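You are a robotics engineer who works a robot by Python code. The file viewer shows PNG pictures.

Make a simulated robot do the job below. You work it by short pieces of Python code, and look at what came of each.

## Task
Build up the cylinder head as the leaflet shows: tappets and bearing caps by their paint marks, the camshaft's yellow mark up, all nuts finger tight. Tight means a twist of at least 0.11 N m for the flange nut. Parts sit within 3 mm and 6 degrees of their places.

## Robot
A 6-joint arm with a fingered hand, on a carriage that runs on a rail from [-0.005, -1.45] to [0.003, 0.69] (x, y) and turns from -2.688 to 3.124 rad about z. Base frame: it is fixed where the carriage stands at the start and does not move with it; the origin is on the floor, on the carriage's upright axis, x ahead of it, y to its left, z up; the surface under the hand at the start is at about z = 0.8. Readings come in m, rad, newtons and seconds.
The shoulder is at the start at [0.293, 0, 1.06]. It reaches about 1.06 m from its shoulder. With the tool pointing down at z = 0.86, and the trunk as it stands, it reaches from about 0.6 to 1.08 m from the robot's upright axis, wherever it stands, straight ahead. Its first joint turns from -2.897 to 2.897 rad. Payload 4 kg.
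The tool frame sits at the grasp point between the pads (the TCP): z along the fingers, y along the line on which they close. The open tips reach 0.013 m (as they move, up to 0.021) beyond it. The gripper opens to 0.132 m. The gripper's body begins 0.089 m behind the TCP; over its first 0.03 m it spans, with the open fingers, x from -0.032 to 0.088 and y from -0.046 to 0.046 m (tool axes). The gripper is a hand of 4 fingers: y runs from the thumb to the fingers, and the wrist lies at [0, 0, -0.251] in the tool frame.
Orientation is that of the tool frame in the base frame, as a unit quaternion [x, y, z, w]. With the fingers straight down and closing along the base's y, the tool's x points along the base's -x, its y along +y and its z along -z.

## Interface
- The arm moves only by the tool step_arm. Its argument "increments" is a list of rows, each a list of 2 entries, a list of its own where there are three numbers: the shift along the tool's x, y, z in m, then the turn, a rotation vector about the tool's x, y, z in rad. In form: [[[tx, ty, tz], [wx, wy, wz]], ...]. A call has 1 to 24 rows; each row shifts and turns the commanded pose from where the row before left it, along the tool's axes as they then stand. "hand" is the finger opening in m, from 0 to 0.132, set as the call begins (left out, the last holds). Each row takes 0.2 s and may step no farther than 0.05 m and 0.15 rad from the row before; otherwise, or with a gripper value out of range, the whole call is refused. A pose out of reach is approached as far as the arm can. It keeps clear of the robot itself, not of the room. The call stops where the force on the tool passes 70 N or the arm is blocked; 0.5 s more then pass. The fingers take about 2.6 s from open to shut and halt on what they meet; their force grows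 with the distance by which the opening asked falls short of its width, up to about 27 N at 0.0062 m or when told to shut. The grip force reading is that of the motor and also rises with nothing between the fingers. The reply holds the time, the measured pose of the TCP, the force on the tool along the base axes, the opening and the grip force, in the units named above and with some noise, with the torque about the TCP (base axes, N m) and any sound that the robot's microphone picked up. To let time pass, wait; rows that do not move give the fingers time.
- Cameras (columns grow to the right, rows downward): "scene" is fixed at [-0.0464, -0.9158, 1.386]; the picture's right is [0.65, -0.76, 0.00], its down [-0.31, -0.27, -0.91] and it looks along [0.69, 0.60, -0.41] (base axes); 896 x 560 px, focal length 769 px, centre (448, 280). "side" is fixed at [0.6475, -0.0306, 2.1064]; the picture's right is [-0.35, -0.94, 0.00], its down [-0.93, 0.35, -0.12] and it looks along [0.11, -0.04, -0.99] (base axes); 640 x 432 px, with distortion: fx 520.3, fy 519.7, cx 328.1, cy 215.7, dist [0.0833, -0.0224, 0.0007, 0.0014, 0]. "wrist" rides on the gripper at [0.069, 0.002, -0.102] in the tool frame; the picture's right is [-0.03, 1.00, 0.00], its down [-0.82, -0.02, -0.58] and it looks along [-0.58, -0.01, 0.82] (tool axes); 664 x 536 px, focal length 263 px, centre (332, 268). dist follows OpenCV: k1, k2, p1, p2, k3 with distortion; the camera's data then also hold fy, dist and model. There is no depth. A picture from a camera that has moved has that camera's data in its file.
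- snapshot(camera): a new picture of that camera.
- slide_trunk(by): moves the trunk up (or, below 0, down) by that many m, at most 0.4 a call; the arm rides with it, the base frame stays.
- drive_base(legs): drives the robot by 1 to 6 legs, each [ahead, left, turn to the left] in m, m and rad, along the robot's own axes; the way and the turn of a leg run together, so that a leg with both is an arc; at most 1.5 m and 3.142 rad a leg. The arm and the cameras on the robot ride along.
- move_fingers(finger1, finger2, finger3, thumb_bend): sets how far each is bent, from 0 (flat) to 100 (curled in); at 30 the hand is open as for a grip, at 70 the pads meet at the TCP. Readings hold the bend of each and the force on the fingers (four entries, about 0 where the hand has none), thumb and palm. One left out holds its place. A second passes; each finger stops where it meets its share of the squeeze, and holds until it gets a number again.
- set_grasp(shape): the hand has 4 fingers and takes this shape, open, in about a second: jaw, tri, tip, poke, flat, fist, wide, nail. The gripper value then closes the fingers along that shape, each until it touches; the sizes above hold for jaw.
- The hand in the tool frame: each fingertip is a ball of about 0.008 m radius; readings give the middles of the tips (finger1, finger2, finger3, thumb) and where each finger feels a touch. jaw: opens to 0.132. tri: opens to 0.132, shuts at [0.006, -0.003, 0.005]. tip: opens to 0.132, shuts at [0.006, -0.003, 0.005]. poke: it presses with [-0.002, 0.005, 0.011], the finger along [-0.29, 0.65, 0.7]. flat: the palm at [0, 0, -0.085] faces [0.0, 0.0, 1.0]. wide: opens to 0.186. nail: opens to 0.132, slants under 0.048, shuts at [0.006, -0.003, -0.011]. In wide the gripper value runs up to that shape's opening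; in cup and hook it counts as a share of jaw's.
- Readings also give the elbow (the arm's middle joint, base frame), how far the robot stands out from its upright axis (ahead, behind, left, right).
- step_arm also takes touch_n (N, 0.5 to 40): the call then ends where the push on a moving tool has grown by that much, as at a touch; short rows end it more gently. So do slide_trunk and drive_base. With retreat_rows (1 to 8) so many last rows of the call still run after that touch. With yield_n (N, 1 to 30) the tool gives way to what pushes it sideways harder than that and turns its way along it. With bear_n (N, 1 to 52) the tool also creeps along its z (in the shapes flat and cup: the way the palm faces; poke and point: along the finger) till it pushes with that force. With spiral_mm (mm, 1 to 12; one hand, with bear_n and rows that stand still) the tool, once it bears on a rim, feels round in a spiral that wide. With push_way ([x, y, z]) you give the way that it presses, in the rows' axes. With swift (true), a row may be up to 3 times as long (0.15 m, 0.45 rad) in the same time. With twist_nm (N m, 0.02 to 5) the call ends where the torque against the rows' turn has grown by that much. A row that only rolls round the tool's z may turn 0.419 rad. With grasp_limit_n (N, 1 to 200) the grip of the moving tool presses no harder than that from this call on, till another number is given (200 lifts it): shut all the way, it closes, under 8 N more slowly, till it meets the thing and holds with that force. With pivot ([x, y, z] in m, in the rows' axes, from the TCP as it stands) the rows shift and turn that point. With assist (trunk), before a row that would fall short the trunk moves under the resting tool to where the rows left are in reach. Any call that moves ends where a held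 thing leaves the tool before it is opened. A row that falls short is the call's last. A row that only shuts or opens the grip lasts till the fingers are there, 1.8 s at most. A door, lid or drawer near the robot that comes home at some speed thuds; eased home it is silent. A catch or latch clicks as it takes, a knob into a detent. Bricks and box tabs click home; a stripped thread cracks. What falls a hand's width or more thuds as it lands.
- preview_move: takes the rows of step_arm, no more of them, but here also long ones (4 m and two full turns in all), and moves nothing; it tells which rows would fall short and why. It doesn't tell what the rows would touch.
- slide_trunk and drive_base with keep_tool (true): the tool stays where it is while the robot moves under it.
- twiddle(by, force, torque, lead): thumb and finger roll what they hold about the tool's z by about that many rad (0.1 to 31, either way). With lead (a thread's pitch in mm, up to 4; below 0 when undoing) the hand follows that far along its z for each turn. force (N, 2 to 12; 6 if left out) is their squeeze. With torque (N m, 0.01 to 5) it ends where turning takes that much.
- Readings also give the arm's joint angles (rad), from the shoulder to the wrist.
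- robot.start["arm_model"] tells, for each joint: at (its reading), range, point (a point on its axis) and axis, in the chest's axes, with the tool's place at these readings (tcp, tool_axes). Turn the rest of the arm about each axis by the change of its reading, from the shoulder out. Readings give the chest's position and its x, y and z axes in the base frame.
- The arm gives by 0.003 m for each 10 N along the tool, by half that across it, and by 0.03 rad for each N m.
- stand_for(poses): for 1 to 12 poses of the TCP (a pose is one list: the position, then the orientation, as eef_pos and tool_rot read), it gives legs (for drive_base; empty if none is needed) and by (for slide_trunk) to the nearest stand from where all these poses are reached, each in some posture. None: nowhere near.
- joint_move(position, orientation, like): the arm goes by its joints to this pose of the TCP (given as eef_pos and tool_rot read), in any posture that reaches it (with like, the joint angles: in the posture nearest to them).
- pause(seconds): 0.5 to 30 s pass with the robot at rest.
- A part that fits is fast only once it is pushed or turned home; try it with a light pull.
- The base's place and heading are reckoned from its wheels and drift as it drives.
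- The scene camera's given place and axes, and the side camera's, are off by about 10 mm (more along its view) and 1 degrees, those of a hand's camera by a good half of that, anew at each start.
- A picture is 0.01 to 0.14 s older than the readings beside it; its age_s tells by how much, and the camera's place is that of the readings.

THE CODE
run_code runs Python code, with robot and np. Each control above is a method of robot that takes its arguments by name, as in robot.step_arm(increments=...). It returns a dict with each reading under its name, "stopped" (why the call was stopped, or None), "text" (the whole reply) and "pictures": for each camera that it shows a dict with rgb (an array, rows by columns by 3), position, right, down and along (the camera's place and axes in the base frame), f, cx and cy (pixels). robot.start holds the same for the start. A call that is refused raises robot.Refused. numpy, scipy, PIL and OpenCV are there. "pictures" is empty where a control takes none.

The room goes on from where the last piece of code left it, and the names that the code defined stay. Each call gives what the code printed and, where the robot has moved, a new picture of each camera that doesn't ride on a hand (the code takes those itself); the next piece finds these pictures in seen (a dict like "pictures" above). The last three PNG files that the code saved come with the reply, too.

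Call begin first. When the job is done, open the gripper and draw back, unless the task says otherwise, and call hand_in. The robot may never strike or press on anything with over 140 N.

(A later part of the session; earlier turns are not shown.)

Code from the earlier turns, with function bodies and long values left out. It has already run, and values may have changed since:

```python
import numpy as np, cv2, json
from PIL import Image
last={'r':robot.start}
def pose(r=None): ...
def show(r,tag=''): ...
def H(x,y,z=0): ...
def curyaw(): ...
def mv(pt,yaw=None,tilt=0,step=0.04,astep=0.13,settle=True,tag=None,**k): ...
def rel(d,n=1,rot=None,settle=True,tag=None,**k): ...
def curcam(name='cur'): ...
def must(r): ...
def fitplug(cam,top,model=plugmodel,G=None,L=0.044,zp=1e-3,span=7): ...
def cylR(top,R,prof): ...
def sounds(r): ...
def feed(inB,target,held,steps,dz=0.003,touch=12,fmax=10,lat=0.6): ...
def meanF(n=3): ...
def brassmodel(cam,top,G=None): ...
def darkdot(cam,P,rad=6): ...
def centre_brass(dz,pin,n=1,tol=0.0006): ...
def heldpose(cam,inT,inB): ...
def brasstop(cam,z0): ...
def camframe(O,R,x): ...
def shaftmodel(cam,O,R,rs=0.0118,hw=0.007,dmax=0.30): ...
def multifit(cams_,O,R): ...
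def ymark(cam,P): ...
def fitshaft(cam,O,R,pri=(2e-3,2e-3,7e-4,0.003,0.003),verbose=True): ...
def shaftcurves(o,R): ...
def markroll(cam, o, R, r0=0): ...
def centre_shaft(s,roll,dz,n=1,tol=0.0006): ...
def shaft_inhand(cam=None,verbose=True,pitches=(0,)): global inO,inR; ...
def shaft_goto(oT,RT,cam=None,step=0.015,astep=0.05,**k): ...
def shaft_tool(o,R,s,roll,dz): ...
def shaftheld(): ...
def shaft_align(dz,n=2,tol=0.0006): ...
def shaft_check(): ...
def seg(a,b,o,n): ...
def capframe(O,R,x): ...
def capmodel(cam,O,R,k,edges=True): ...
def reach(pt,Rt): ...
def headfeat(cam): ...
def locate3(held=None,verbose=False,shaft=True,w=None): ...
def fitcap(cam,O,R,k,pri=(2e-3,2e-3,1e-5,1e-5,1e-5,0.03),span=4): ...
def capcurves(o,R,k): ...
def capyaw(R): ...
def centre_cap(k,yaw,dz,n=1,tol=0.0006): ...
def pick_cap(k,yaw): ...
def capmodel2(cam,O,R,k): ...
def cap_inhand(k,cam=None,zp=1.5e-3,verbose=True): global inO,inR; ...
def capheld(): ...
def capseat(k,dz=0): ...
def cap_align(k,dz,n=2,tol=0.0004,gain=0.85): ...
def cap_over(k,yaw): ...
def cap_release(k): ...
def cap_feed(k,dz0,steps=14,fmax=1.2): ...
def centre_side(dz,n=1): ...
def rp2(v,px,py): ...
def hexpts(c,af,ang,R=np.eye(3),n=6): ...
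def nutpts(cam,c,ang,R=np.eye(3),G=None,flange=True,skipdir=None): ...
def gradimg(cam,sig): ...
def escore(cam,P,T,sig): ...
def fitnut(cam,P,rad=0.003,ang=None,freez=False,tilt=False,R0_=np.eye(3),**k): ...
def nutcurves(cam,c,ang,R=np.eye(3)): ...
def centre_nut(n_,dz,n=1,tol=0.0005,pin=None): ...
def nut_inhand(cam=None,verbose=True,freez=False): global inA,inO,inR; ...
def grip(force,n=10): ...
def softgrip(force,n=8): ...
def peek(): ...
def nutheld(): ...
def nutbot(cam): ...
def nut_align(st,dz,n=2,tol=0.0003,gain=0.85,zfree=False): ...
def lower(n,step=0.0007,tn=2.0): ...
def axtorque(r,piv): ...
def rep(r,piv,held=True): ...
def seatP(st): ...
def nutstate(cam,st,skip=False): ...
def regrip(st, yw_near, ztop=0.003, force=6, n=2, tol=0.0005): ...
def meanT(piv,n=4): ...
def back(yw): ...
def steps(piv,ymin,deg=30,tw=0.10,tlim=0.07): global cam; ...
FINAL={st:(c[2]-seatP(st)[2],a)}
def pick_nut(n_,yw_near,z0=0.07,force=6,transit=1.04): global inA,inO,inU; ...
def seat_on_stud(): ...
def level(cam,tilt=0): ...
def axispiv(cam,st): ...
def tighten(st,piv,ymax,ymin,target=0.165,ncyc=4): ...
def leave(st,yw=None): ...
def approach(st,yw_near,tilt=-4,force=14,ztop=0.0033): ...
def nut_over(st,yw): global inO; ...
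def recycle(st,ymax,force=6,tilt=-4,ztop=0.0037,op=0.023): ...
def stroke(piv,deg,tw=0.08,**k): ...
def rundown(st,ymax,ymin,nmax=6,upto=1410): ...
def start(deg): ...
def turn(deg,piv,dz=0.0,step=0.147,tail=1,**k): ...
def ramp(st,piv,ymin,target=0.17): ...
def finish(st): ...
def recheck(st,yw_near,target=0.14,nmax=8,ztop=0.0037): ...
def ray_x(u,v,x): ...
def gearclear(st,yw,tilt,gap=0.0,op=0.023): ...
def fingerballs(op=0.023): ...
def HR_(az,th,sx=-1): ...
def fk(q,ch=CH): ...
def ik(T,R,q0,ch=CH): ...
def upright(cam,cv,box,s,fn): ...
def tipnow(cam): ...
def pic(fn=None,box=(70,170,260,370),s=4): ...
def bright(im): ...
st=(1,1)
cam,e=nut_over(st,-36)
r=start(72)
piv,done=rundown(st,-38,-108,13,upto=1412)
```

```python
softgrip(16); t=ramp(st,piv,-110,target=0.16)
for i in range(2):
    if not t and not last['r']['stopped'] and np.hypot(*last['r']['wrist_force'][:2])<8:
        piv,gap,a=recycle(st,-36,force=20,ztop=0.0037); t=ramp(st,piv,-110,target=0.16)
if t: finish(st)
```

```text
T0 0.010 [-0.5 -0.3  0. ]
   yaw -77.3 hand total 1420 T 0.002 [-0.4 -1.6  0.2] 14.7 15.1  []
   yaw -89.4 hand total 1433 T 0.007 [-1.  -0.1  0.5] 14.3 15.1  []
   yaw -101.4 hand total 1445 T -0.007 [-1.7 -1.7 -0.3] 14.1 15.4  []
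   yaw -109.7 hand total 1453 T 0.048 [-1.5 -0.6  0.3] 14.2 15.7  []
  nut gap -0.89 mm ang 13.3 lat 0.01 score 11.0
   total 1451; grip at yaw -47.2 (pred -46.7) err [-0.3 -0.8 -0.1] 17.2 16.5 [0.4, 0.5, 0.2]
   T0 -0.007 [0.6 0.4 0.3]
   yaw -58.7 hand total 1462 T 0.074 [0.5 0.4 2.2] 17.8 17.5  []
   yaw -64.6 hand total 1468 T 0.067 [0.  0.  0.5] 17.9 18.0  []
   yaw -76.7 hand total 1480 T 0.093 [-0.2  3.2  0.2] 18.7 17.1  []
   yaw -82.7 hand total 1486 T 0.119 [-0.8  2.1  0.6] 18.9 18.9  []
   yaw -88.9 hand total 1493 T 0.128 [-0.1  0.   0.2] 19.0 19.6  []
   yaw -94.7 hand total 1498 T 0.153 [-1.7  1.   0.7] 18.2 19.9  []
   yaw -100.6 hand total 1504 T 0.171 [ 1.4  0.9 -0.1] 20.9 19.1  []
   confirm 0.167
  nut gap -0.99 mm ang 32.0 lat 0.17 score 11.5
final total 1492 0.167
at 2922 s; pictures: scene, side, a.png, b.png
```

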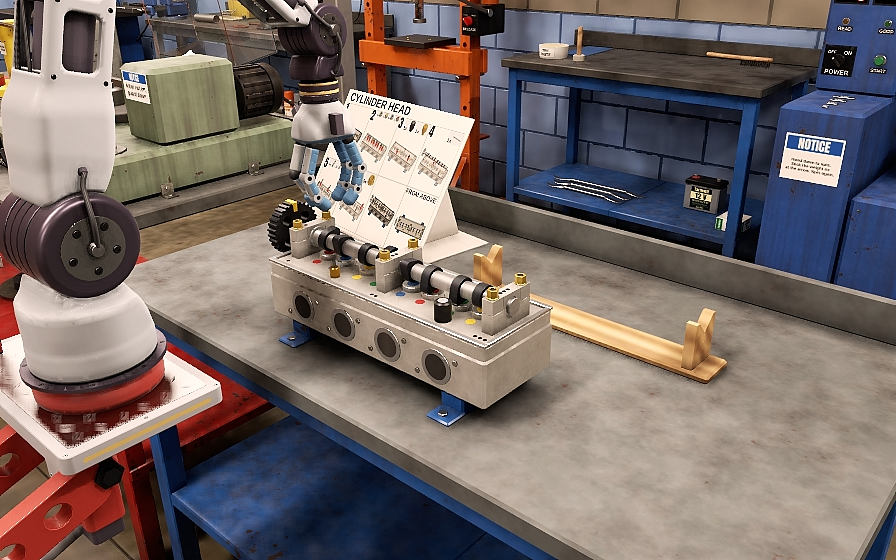

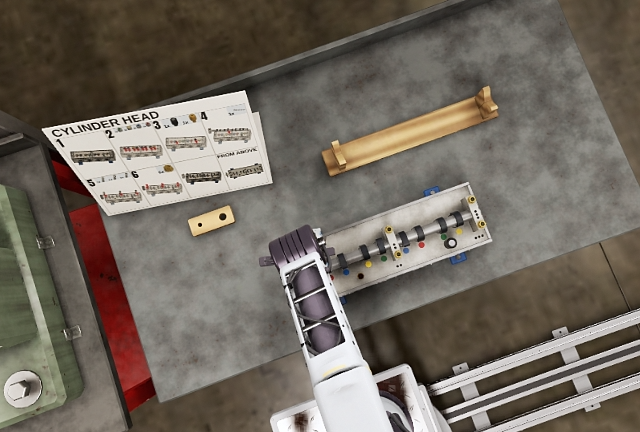

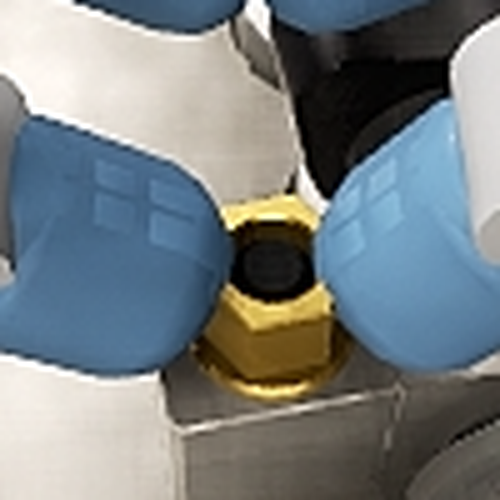

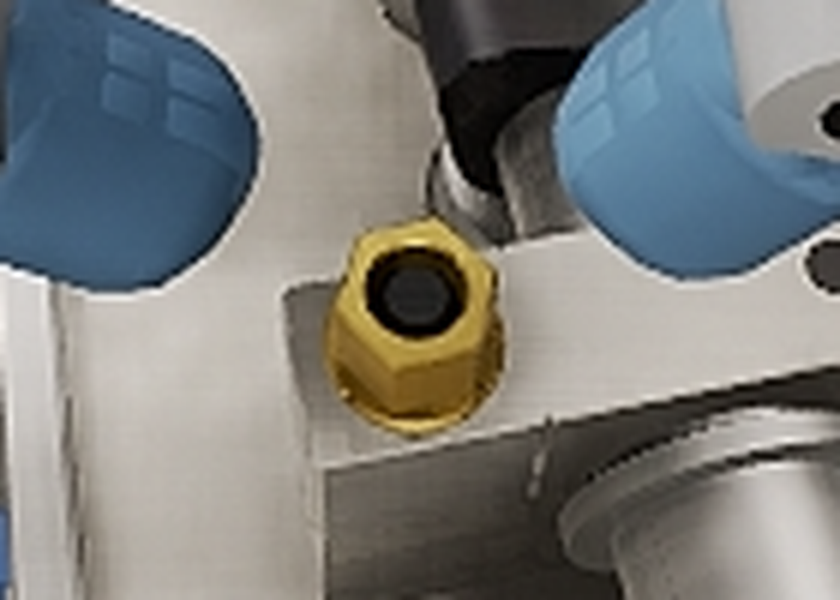

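```python
CHK={}
for st,yn in (((1,1),-80),((1,-1),-105),((2,1),-10)):
    print(st); a_before=FINAL[st][1]; CHK[st]=round(recheck(st,yn,target=0.145),3); print('   angle',round(a_before,1),'->',round(FINAL[st][1],1))
print(CHK)
```

```text
(1, 1)
  nut gap -0.13 mm ang 33.3 lat -0.13 score 12.0
  nut gap -0.08 mm ang 32.2 lat 0.00 score 12.8
   grip yaw -86.1 [18.5, 0.0, 0.0, 0.1, 18.7, 0.0] [0.3, -0.1, -0.3]
   T0 -0.001
   yaw -90.8 T 0.045 [-1.3 -0.4  0. ] 18.4 19.8  []
   yaw -95.2 T 0.096 [-1.3 -1.2 -0.6] 19.0 19.9  []
   yaw -98.1 T 0.133 [-1.  -2.4  0.2] 19.9 20.8  []
   yaw -101.1 T 0.153 [-0.9  0.3  0.3] 20.4 21.4  []
  nut gap -0.65 mm ang 31.8 lat 0.04 score 11.3
   nut turned by 0.4 deg
   angle 32.0 -> 31.8
(1, -1)
  nut gap 0.16 mm ang 8.5 lat 0.13 score 11.3
  nut gap -0.12 mm ang 8.3 lat 0.12 score 11.0
   grip yaw -111.4 [17.9, 0.0, 0.0, 0.1, 18.3, 0.1] [-0.1, -1.0, 0.5]
   T0 0.015
   yaw -116.0 T 0.054 [-2.1  1.3  0.2] 17.7 21.5  []
   yaw -120.3 T 0.126 [ 0.3 -0.3  0.1] 20.1 21.2  []
   yaw -123.4 T 0.145 [ 0.3  0.2 -0.2] 20.8 22.1  []
   yaw -126.4 T 0.184 [ 1.3 -0.8  0.5] 22.3 21.9  []
  nut gap -0.38 mm ang 5.7 lat 0.29 score 10.9
   nut turned by 2.5 deg
   angle 9.2 -> 5.7
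(2, 1)
  nut gap -1.07 mm ang 44.5 lat -0.19 score 9.6
  nut gap -1.03 mm ang 43.8 lat -0.12 score 9.7
   grip yaw -15.5 [16.6, 0.0, 0.0, 0.1, 17.6, 0.1] [1.0, -1.0, 0.7]
   T0 0.006
   yaw -20.1 T 0.066 [ 0.1 -0.4 -0.2] 17.1 17.5  []
   yaw -24.4 T 0.086 [-1.8 -2.4  0.2] 17.1 18.7  []
   yaw -27.2 T 0.133 [-1.  -0.9  0.1] 17.2 18.7  []
   yaw -30.3 T 0.178 [ 0.5 -0.6 -0.3] 19.7 19.9  []
  nut gap -0.93 mm ang 50.7 lat -0.25 score 10.4
   nut turned by -6.9 deg
   angle 44.6 -> 50.7
{(1, 1): np.float64(0.153), (1, -1): np.float64(0.184), (2, 1): np.float64(0.178)}
at 3021 s; pictures: scene, side, b.png
```

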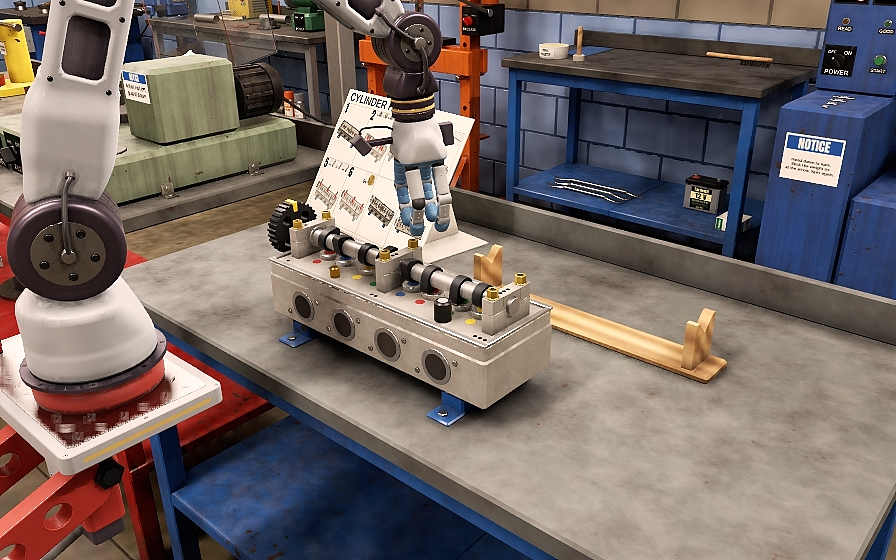

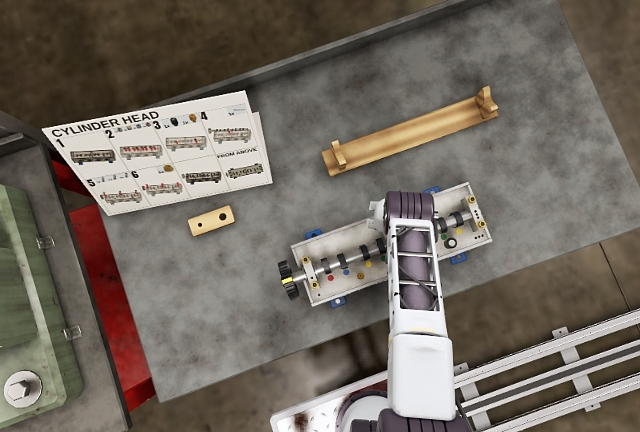

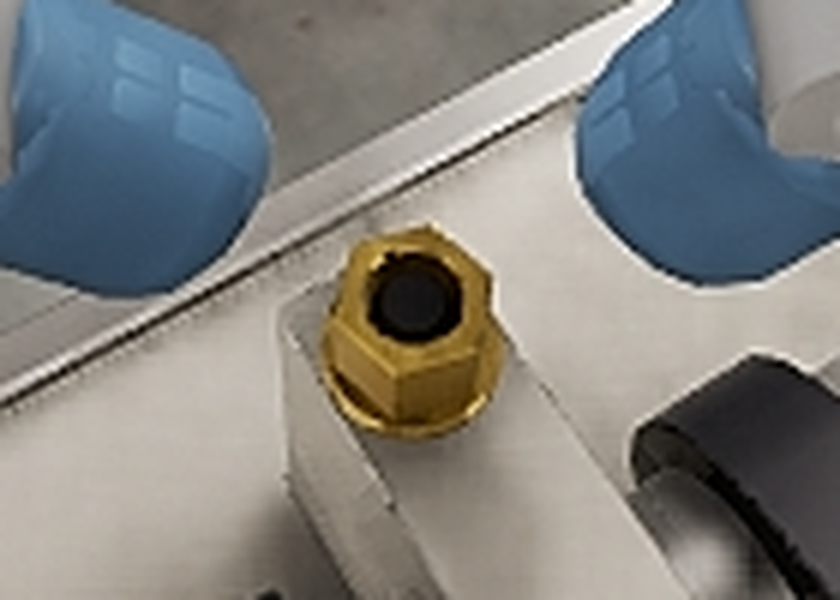

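```python
for st,yn in (((2,-1),-180),((3,-1),-180),((3,1),5)):
    print(st); a_before=FINAL[st][1]; CHK[st]=round(recheck(st,yn,target=0.145),3); print('   angle',round(a_before,1),'->',round(FINAL[st][1],1))
print(CHK)
```

```text
(2, -1)
  nut gap -1.30 mm ang 40.9 lat 0.11 score 9.5
  nut gap -1.32 mm ang 39.3 lat 0.23 score 9.9
   grip yaw -199.2 [17.5, 0.0, 0.1, 0.0, 15.5, 0.0] [-1.7, -1.8, 0.4]
   T0 -0.021
   yaw -203.4 T 0.052 [-1.8 -0.5  0. ] 18.1 16.7  []
   yaw -207.9 T 0.111 [-0.7 -3.3  0.4] 19.1 16.2  []
   yaw -210.9 T 0.134 [-1.3 -3.6  0.2] 20.8 16.9  []
   yaw -214.1 T 0.159 [-2.3 -2.5  0.1] 19.9 16.8  []
  nut gap -1.53 mm ang 38.0 lat 0.14 score 9.7
   nut turned by 1.3 deg
   angle 45.6 -> 38.0
(3, -1)
  nut gap -0.38 mm ang 48.5 lat 0.44 score 12.2
  nut gap -0.59 mm ang 49.6 lat 0.53 score 12.3
   grip yaw -191.6 [17.2, 0.1, 0.0, 0.0, 15.4, 0.0] [-0.2, -2.6, -0.2]
   T0 0.012
   yaw -196.0 T 0.039 [-1.6 -2.5 -0.1] 18.7 15.8  []
   yaw -200.6 T 0.092 [-0.2 -3.6  0.1] 20.7 16.5  []
   yaw -203.4 T 0.152 [-0.5 -4.3  0. ] 21.7 17.4  []
  nut gap -0.84 mm ang 49.1 lat 0.57 score 12.2
   nut turned by 0.6 deg
   angle 48.6 -> 49.1
(3, 1)
  nut gap -1.44 mm ang 22.9 lat -0.25 score 10.0
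  nut gap -1.29 mm ang 25.1 lat -0.23 score 10.6
   grip yaw 23.1 [16.5, 0.0, 0.1, 0.0, 16.9, 0.0] [-0.4, -0.5, 0.0]
   T0 0.015
   yaw 18.7 T 0.058 [-1.6 -3.4 -0.4] 16.3 18.5  []
   yaw 14.4 T 0.087 [-0.4 -2.7  0.1] 17.3 19.3  []
   yaw 11.5 T 0.149 [-1.  -2.   0.2] 18.2 20.1  []
  nut gap -1.44 mm ang 23.8 lat -0.16 score 10.7
   nut turned by 1.3 deg
   angle 22.3 -> 23.8
{(1, 1): np.float64(0.153), (1, -1): np.float64(0.184), (2, 1): np.float64(0.178), (2, -1): np.float64(0.159), (3, -1): np.float64(0.152), (3, 1): np.float64(0.149)}
at 3113 s; pictures: scene, side, b.png
```

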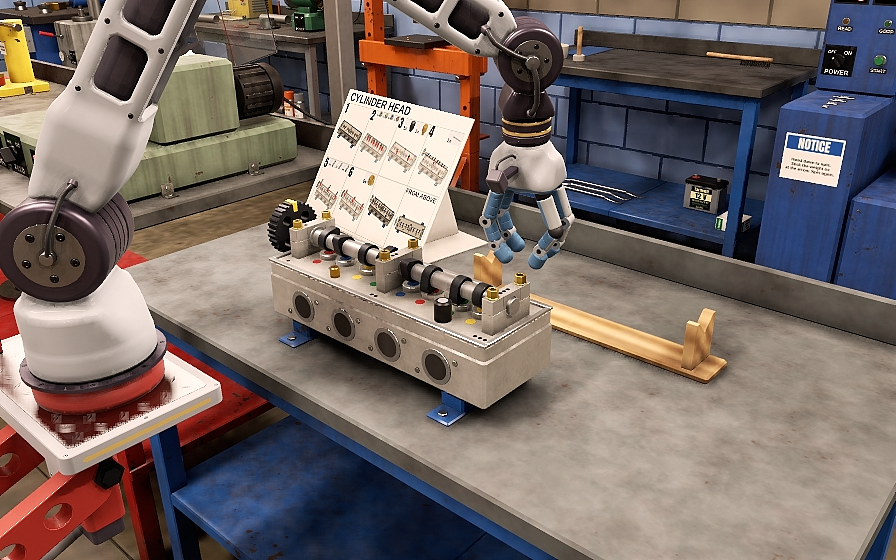

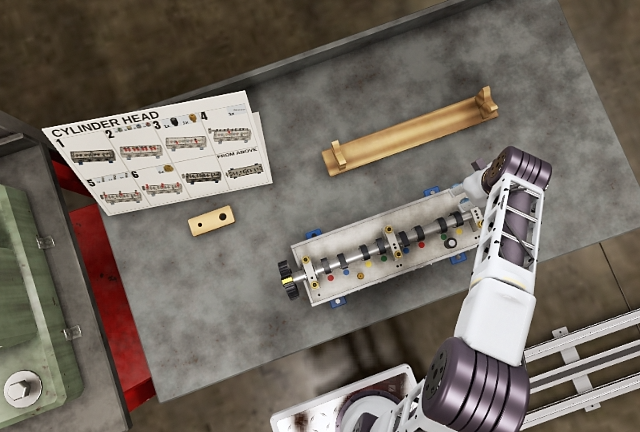

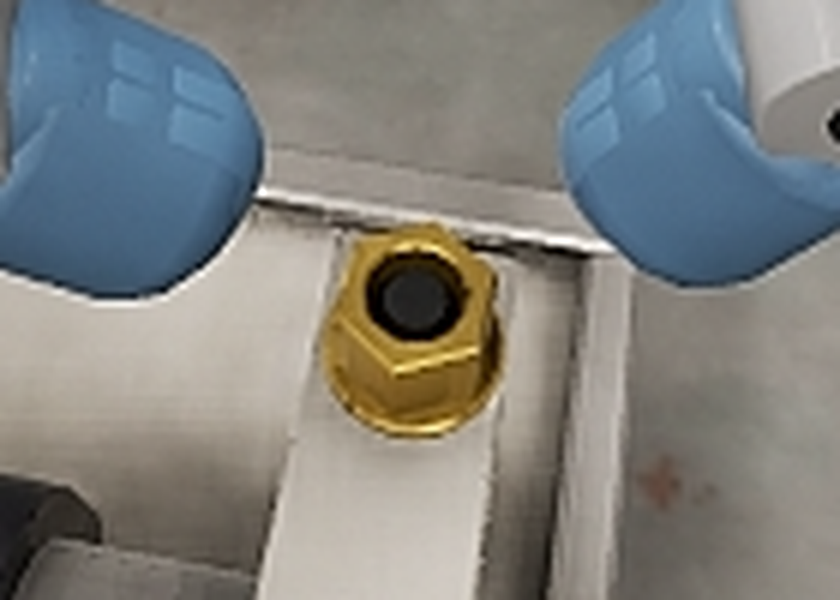

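```python
p,R=pose(); must(rel([0,0,1.06-p[2]],n=3,settle=False))
must(mv(H(0,0.10,0.14),-130,0,settle=False)); must(mv(H(0,0.10,0.13),-270.26,0,hand=0.10,settle=False)); must(mv(H(0,0.10,0.10),-270.26,0))
out=shaft_check(); cam=curcam(); Image.fromarray(cam['rgb'][::-1,::-1]).resize((1328,1072),Image.LANCZOS).save('b.png')
```

```text
shaft [0.24 0.64 0.69] [  -0.3 1000.     0.2] [(np.float64(-0.1), 149), (np.float64(0.1), 157), (np.float64(0.1), 161)] 70
at 3123 s; pictures: scene, side, b.png
```

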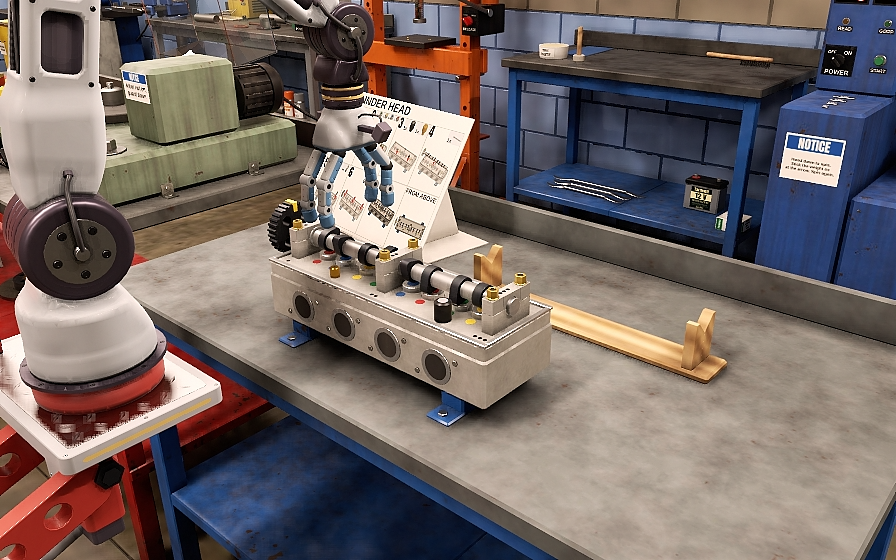

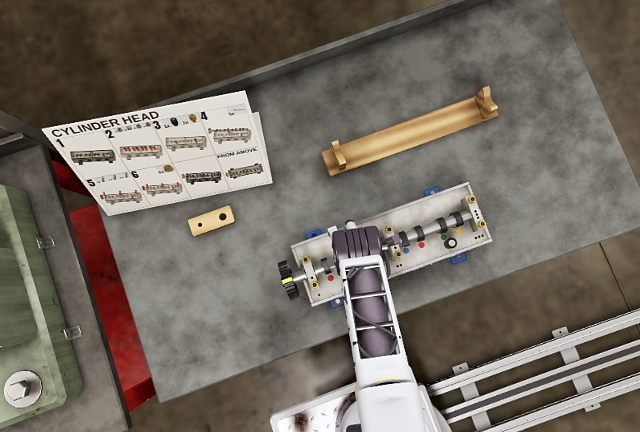

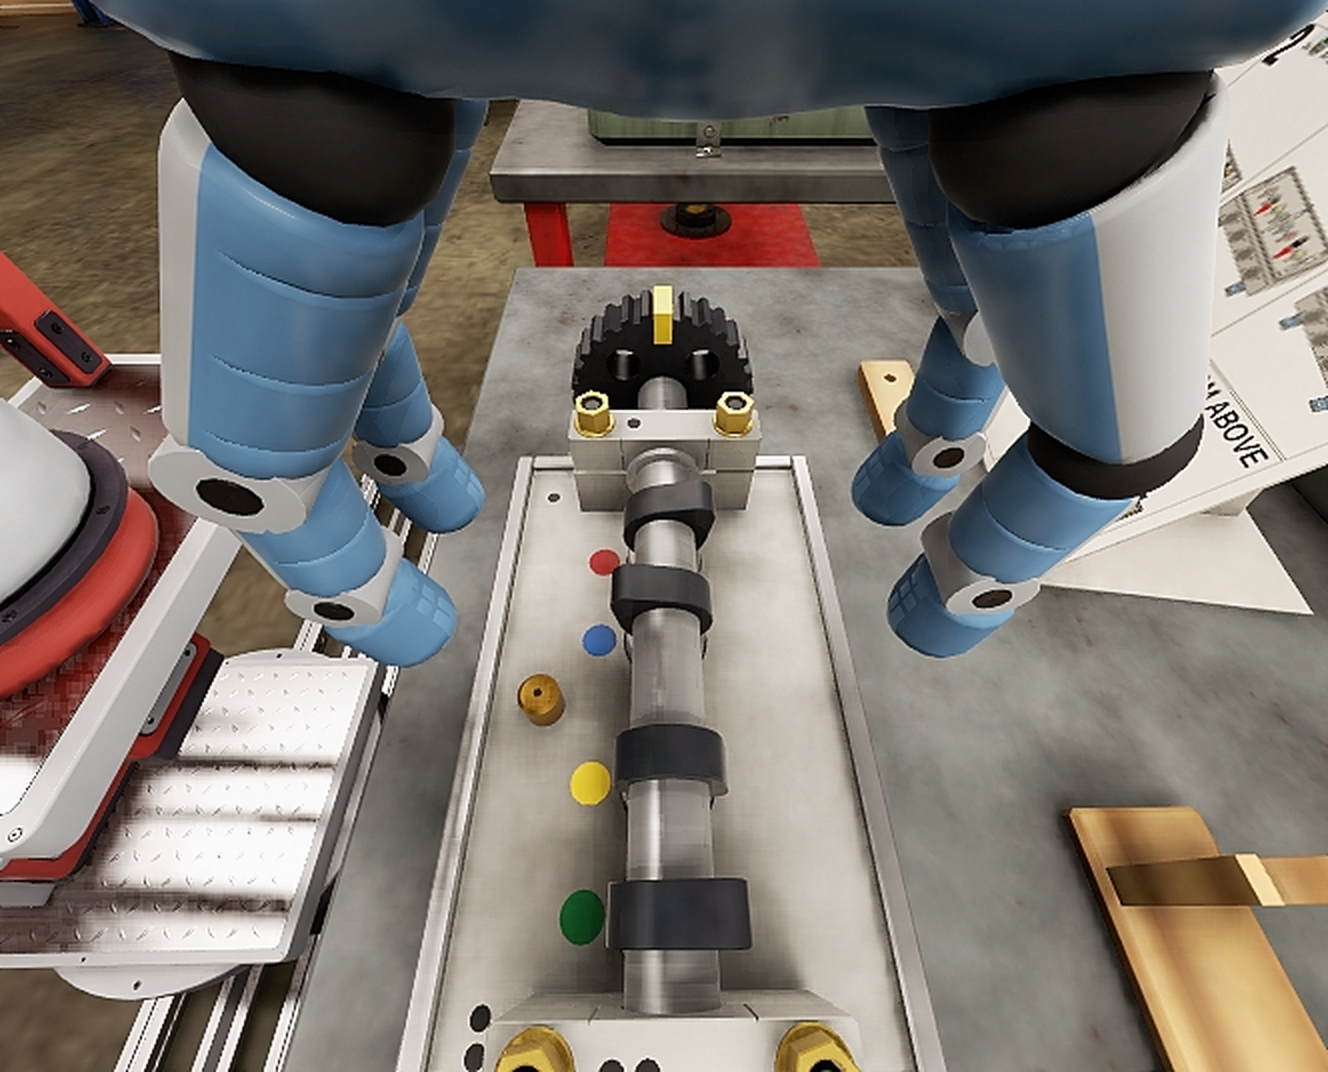

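```python
must(rel([0,0,0.06],n=3,settle=False)); must(mv(H(0,0.0,0.16),-130,0,settle=False)); must(mv(H(0,0.0,0.16),0,0,hand=0.13,settle=False))
ims=[]
for y in (0.10,-0.10):
    must(mv(H(-0.035,y,0.11),0,-20)); cam=curcam(); ims.append(np.array(Image.fromarray(cam['rgb'][::-1,::-1]).crop((60,230,604,536)).resize((1360,765),Image.LANCZOS)))
Image.fromarray(ims[0]).save('a.png'); Image.fromarray(ims[1]).save('b.png')
must(rel([0,0,0.08],n=3,settle=False)); r=must(mv([0.56,-0.50,1.17],-30,0,hand=0.13)); show(r)
r=robot.pause(seconds=3); print(r['text'])
```

```text
t 3137.8 p [ 0.5583 -0.5007  1.171 ] rpy [  0.08   0.14 -29.91] F [-0.2, -0.1, 0.0] T [0.0, -0.01, -0.03] w 0.1307 g 0.0 stop None
time: 3140.8
eef_pos: [0.5584, -0.5005, 1.171]
tool_rot: [0.258, 0.966, 0.001, -0.001]
wrist_force: [0.5, -0.3, -0.3]
mean force: [0.05, -0.11, 0.01]
torque: [-0.01, -0.01, -0.01]
width: 0.1307
grasp_force: 0.0
shape: tip
bend: [30.0, 30.0, 31.0, 31.0]
finger forces: [0.0, 0.0, 0.1, 0.0, 0.0, 0.0]
fingertips: [[0.0181, 0.0736, 0.0062], [-0.0181, 0.0726, 0.006], [-0.0176, -0.0731, 0.0049], [0.0192, -0.0726, 0.0053]]
joint angles: [1.084, 0.365, 0.0, 1.361, 0.0, 1.415, -2.135]
elbow: [0.3818, -0.1687, 1.441]
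trunk travel left (down, up): [-0.375, 0.253]
robot x, y, heading: [-0.0019, 0.0001, -0.002]
stands out: [0.622, 0.3, 0.92, 1.681]
chest position: [0.2935, 0.0017, 1.0595]
chest axes: [[1.0, 0.0, 0.0], [0.0, 1.0, 0.0], [0.0, 0.0, 1.0]]
at 3141 s; pictures: scene, side, a.png, b.png
```

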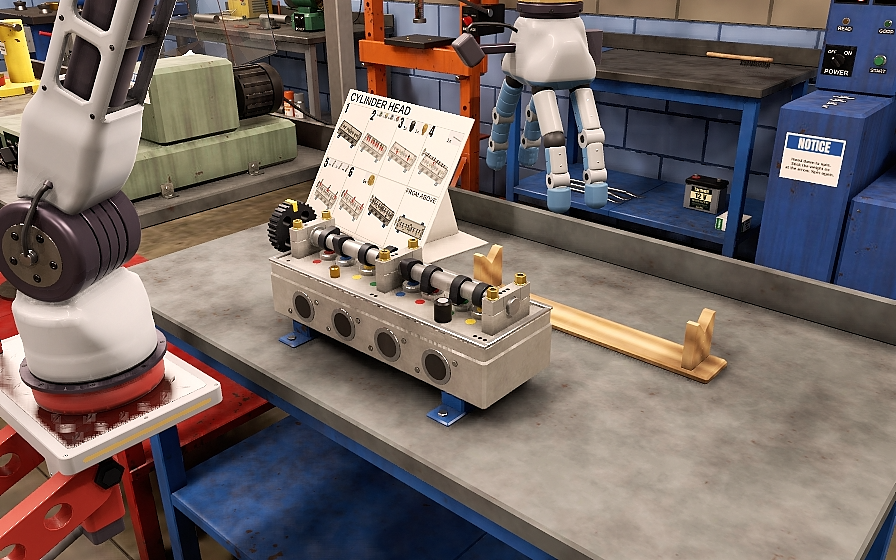

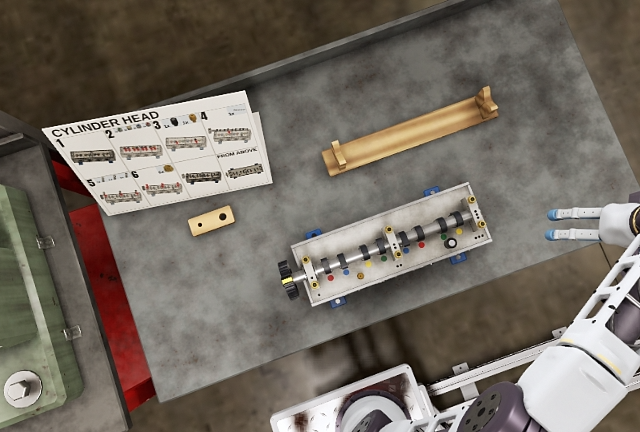

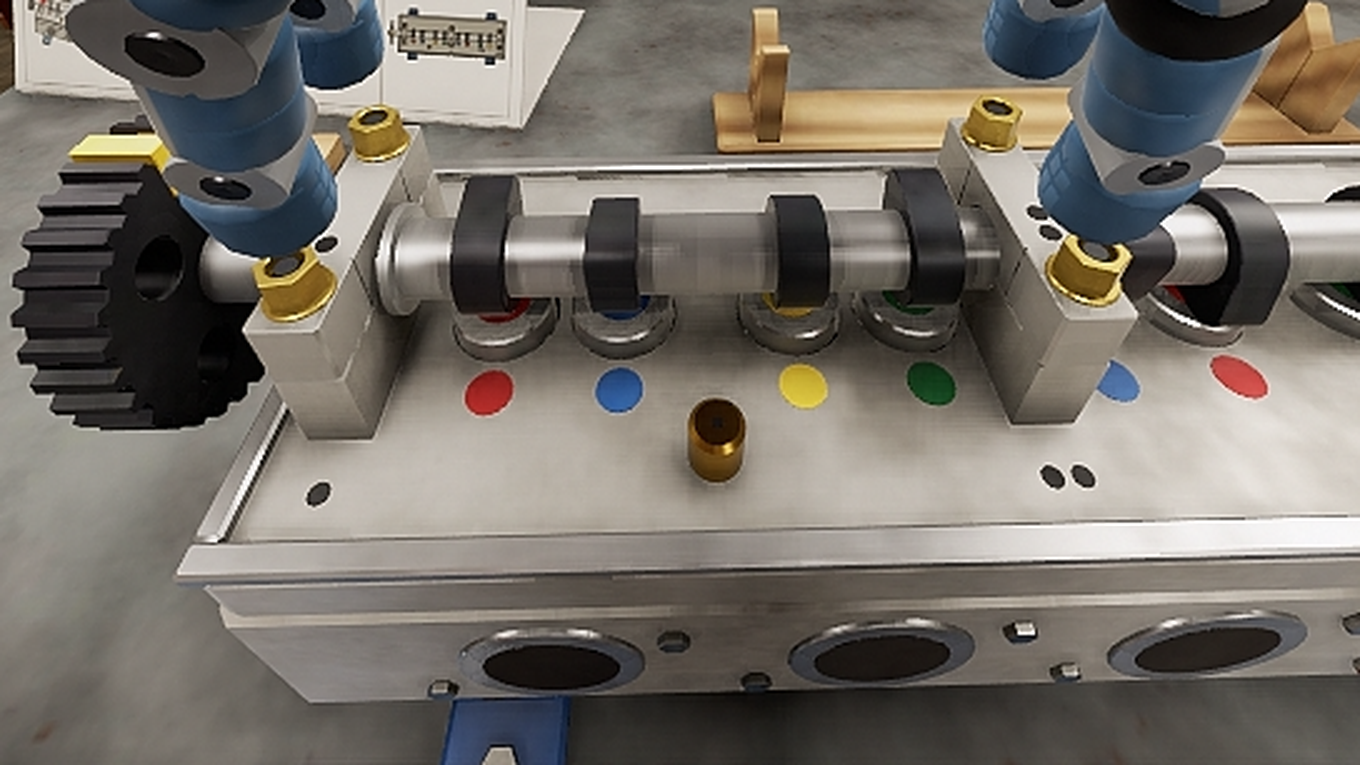

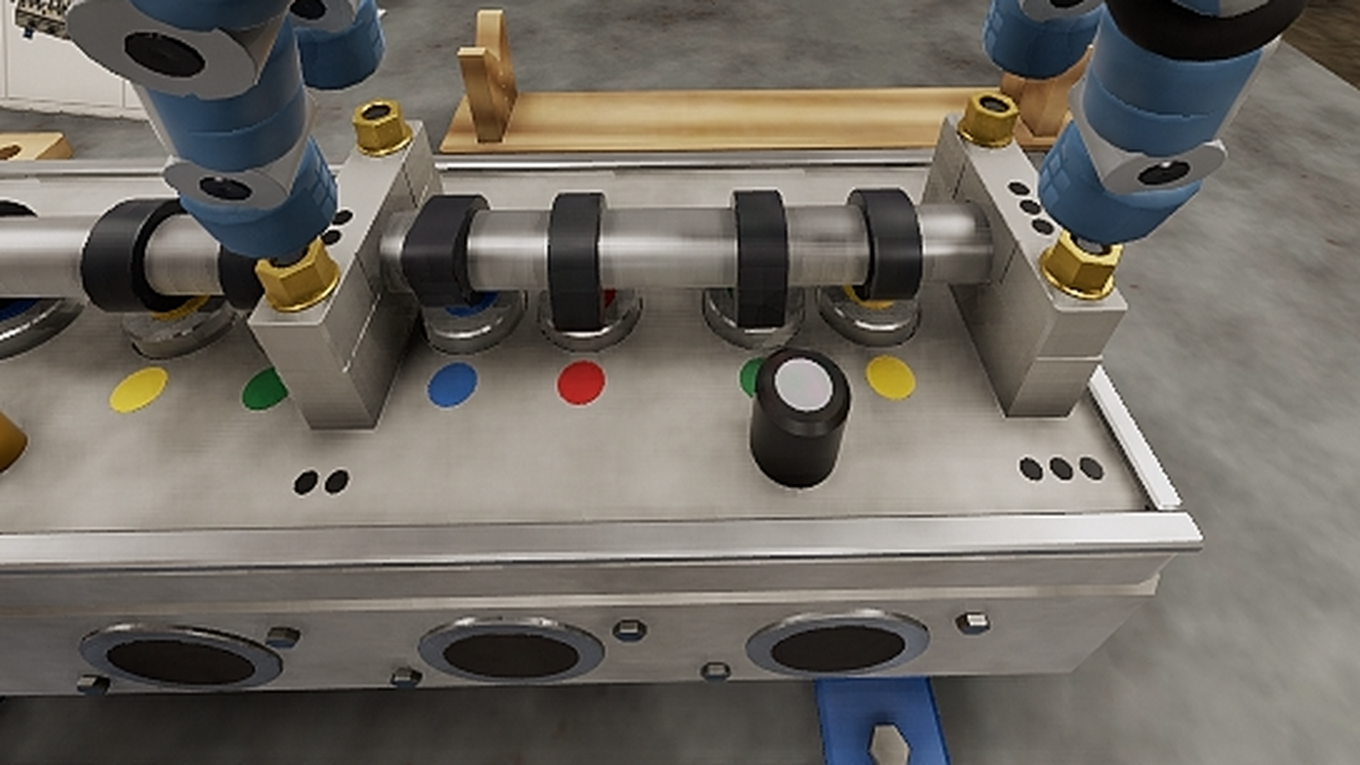

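Request:
hand_in()

```text
Handed in.
```

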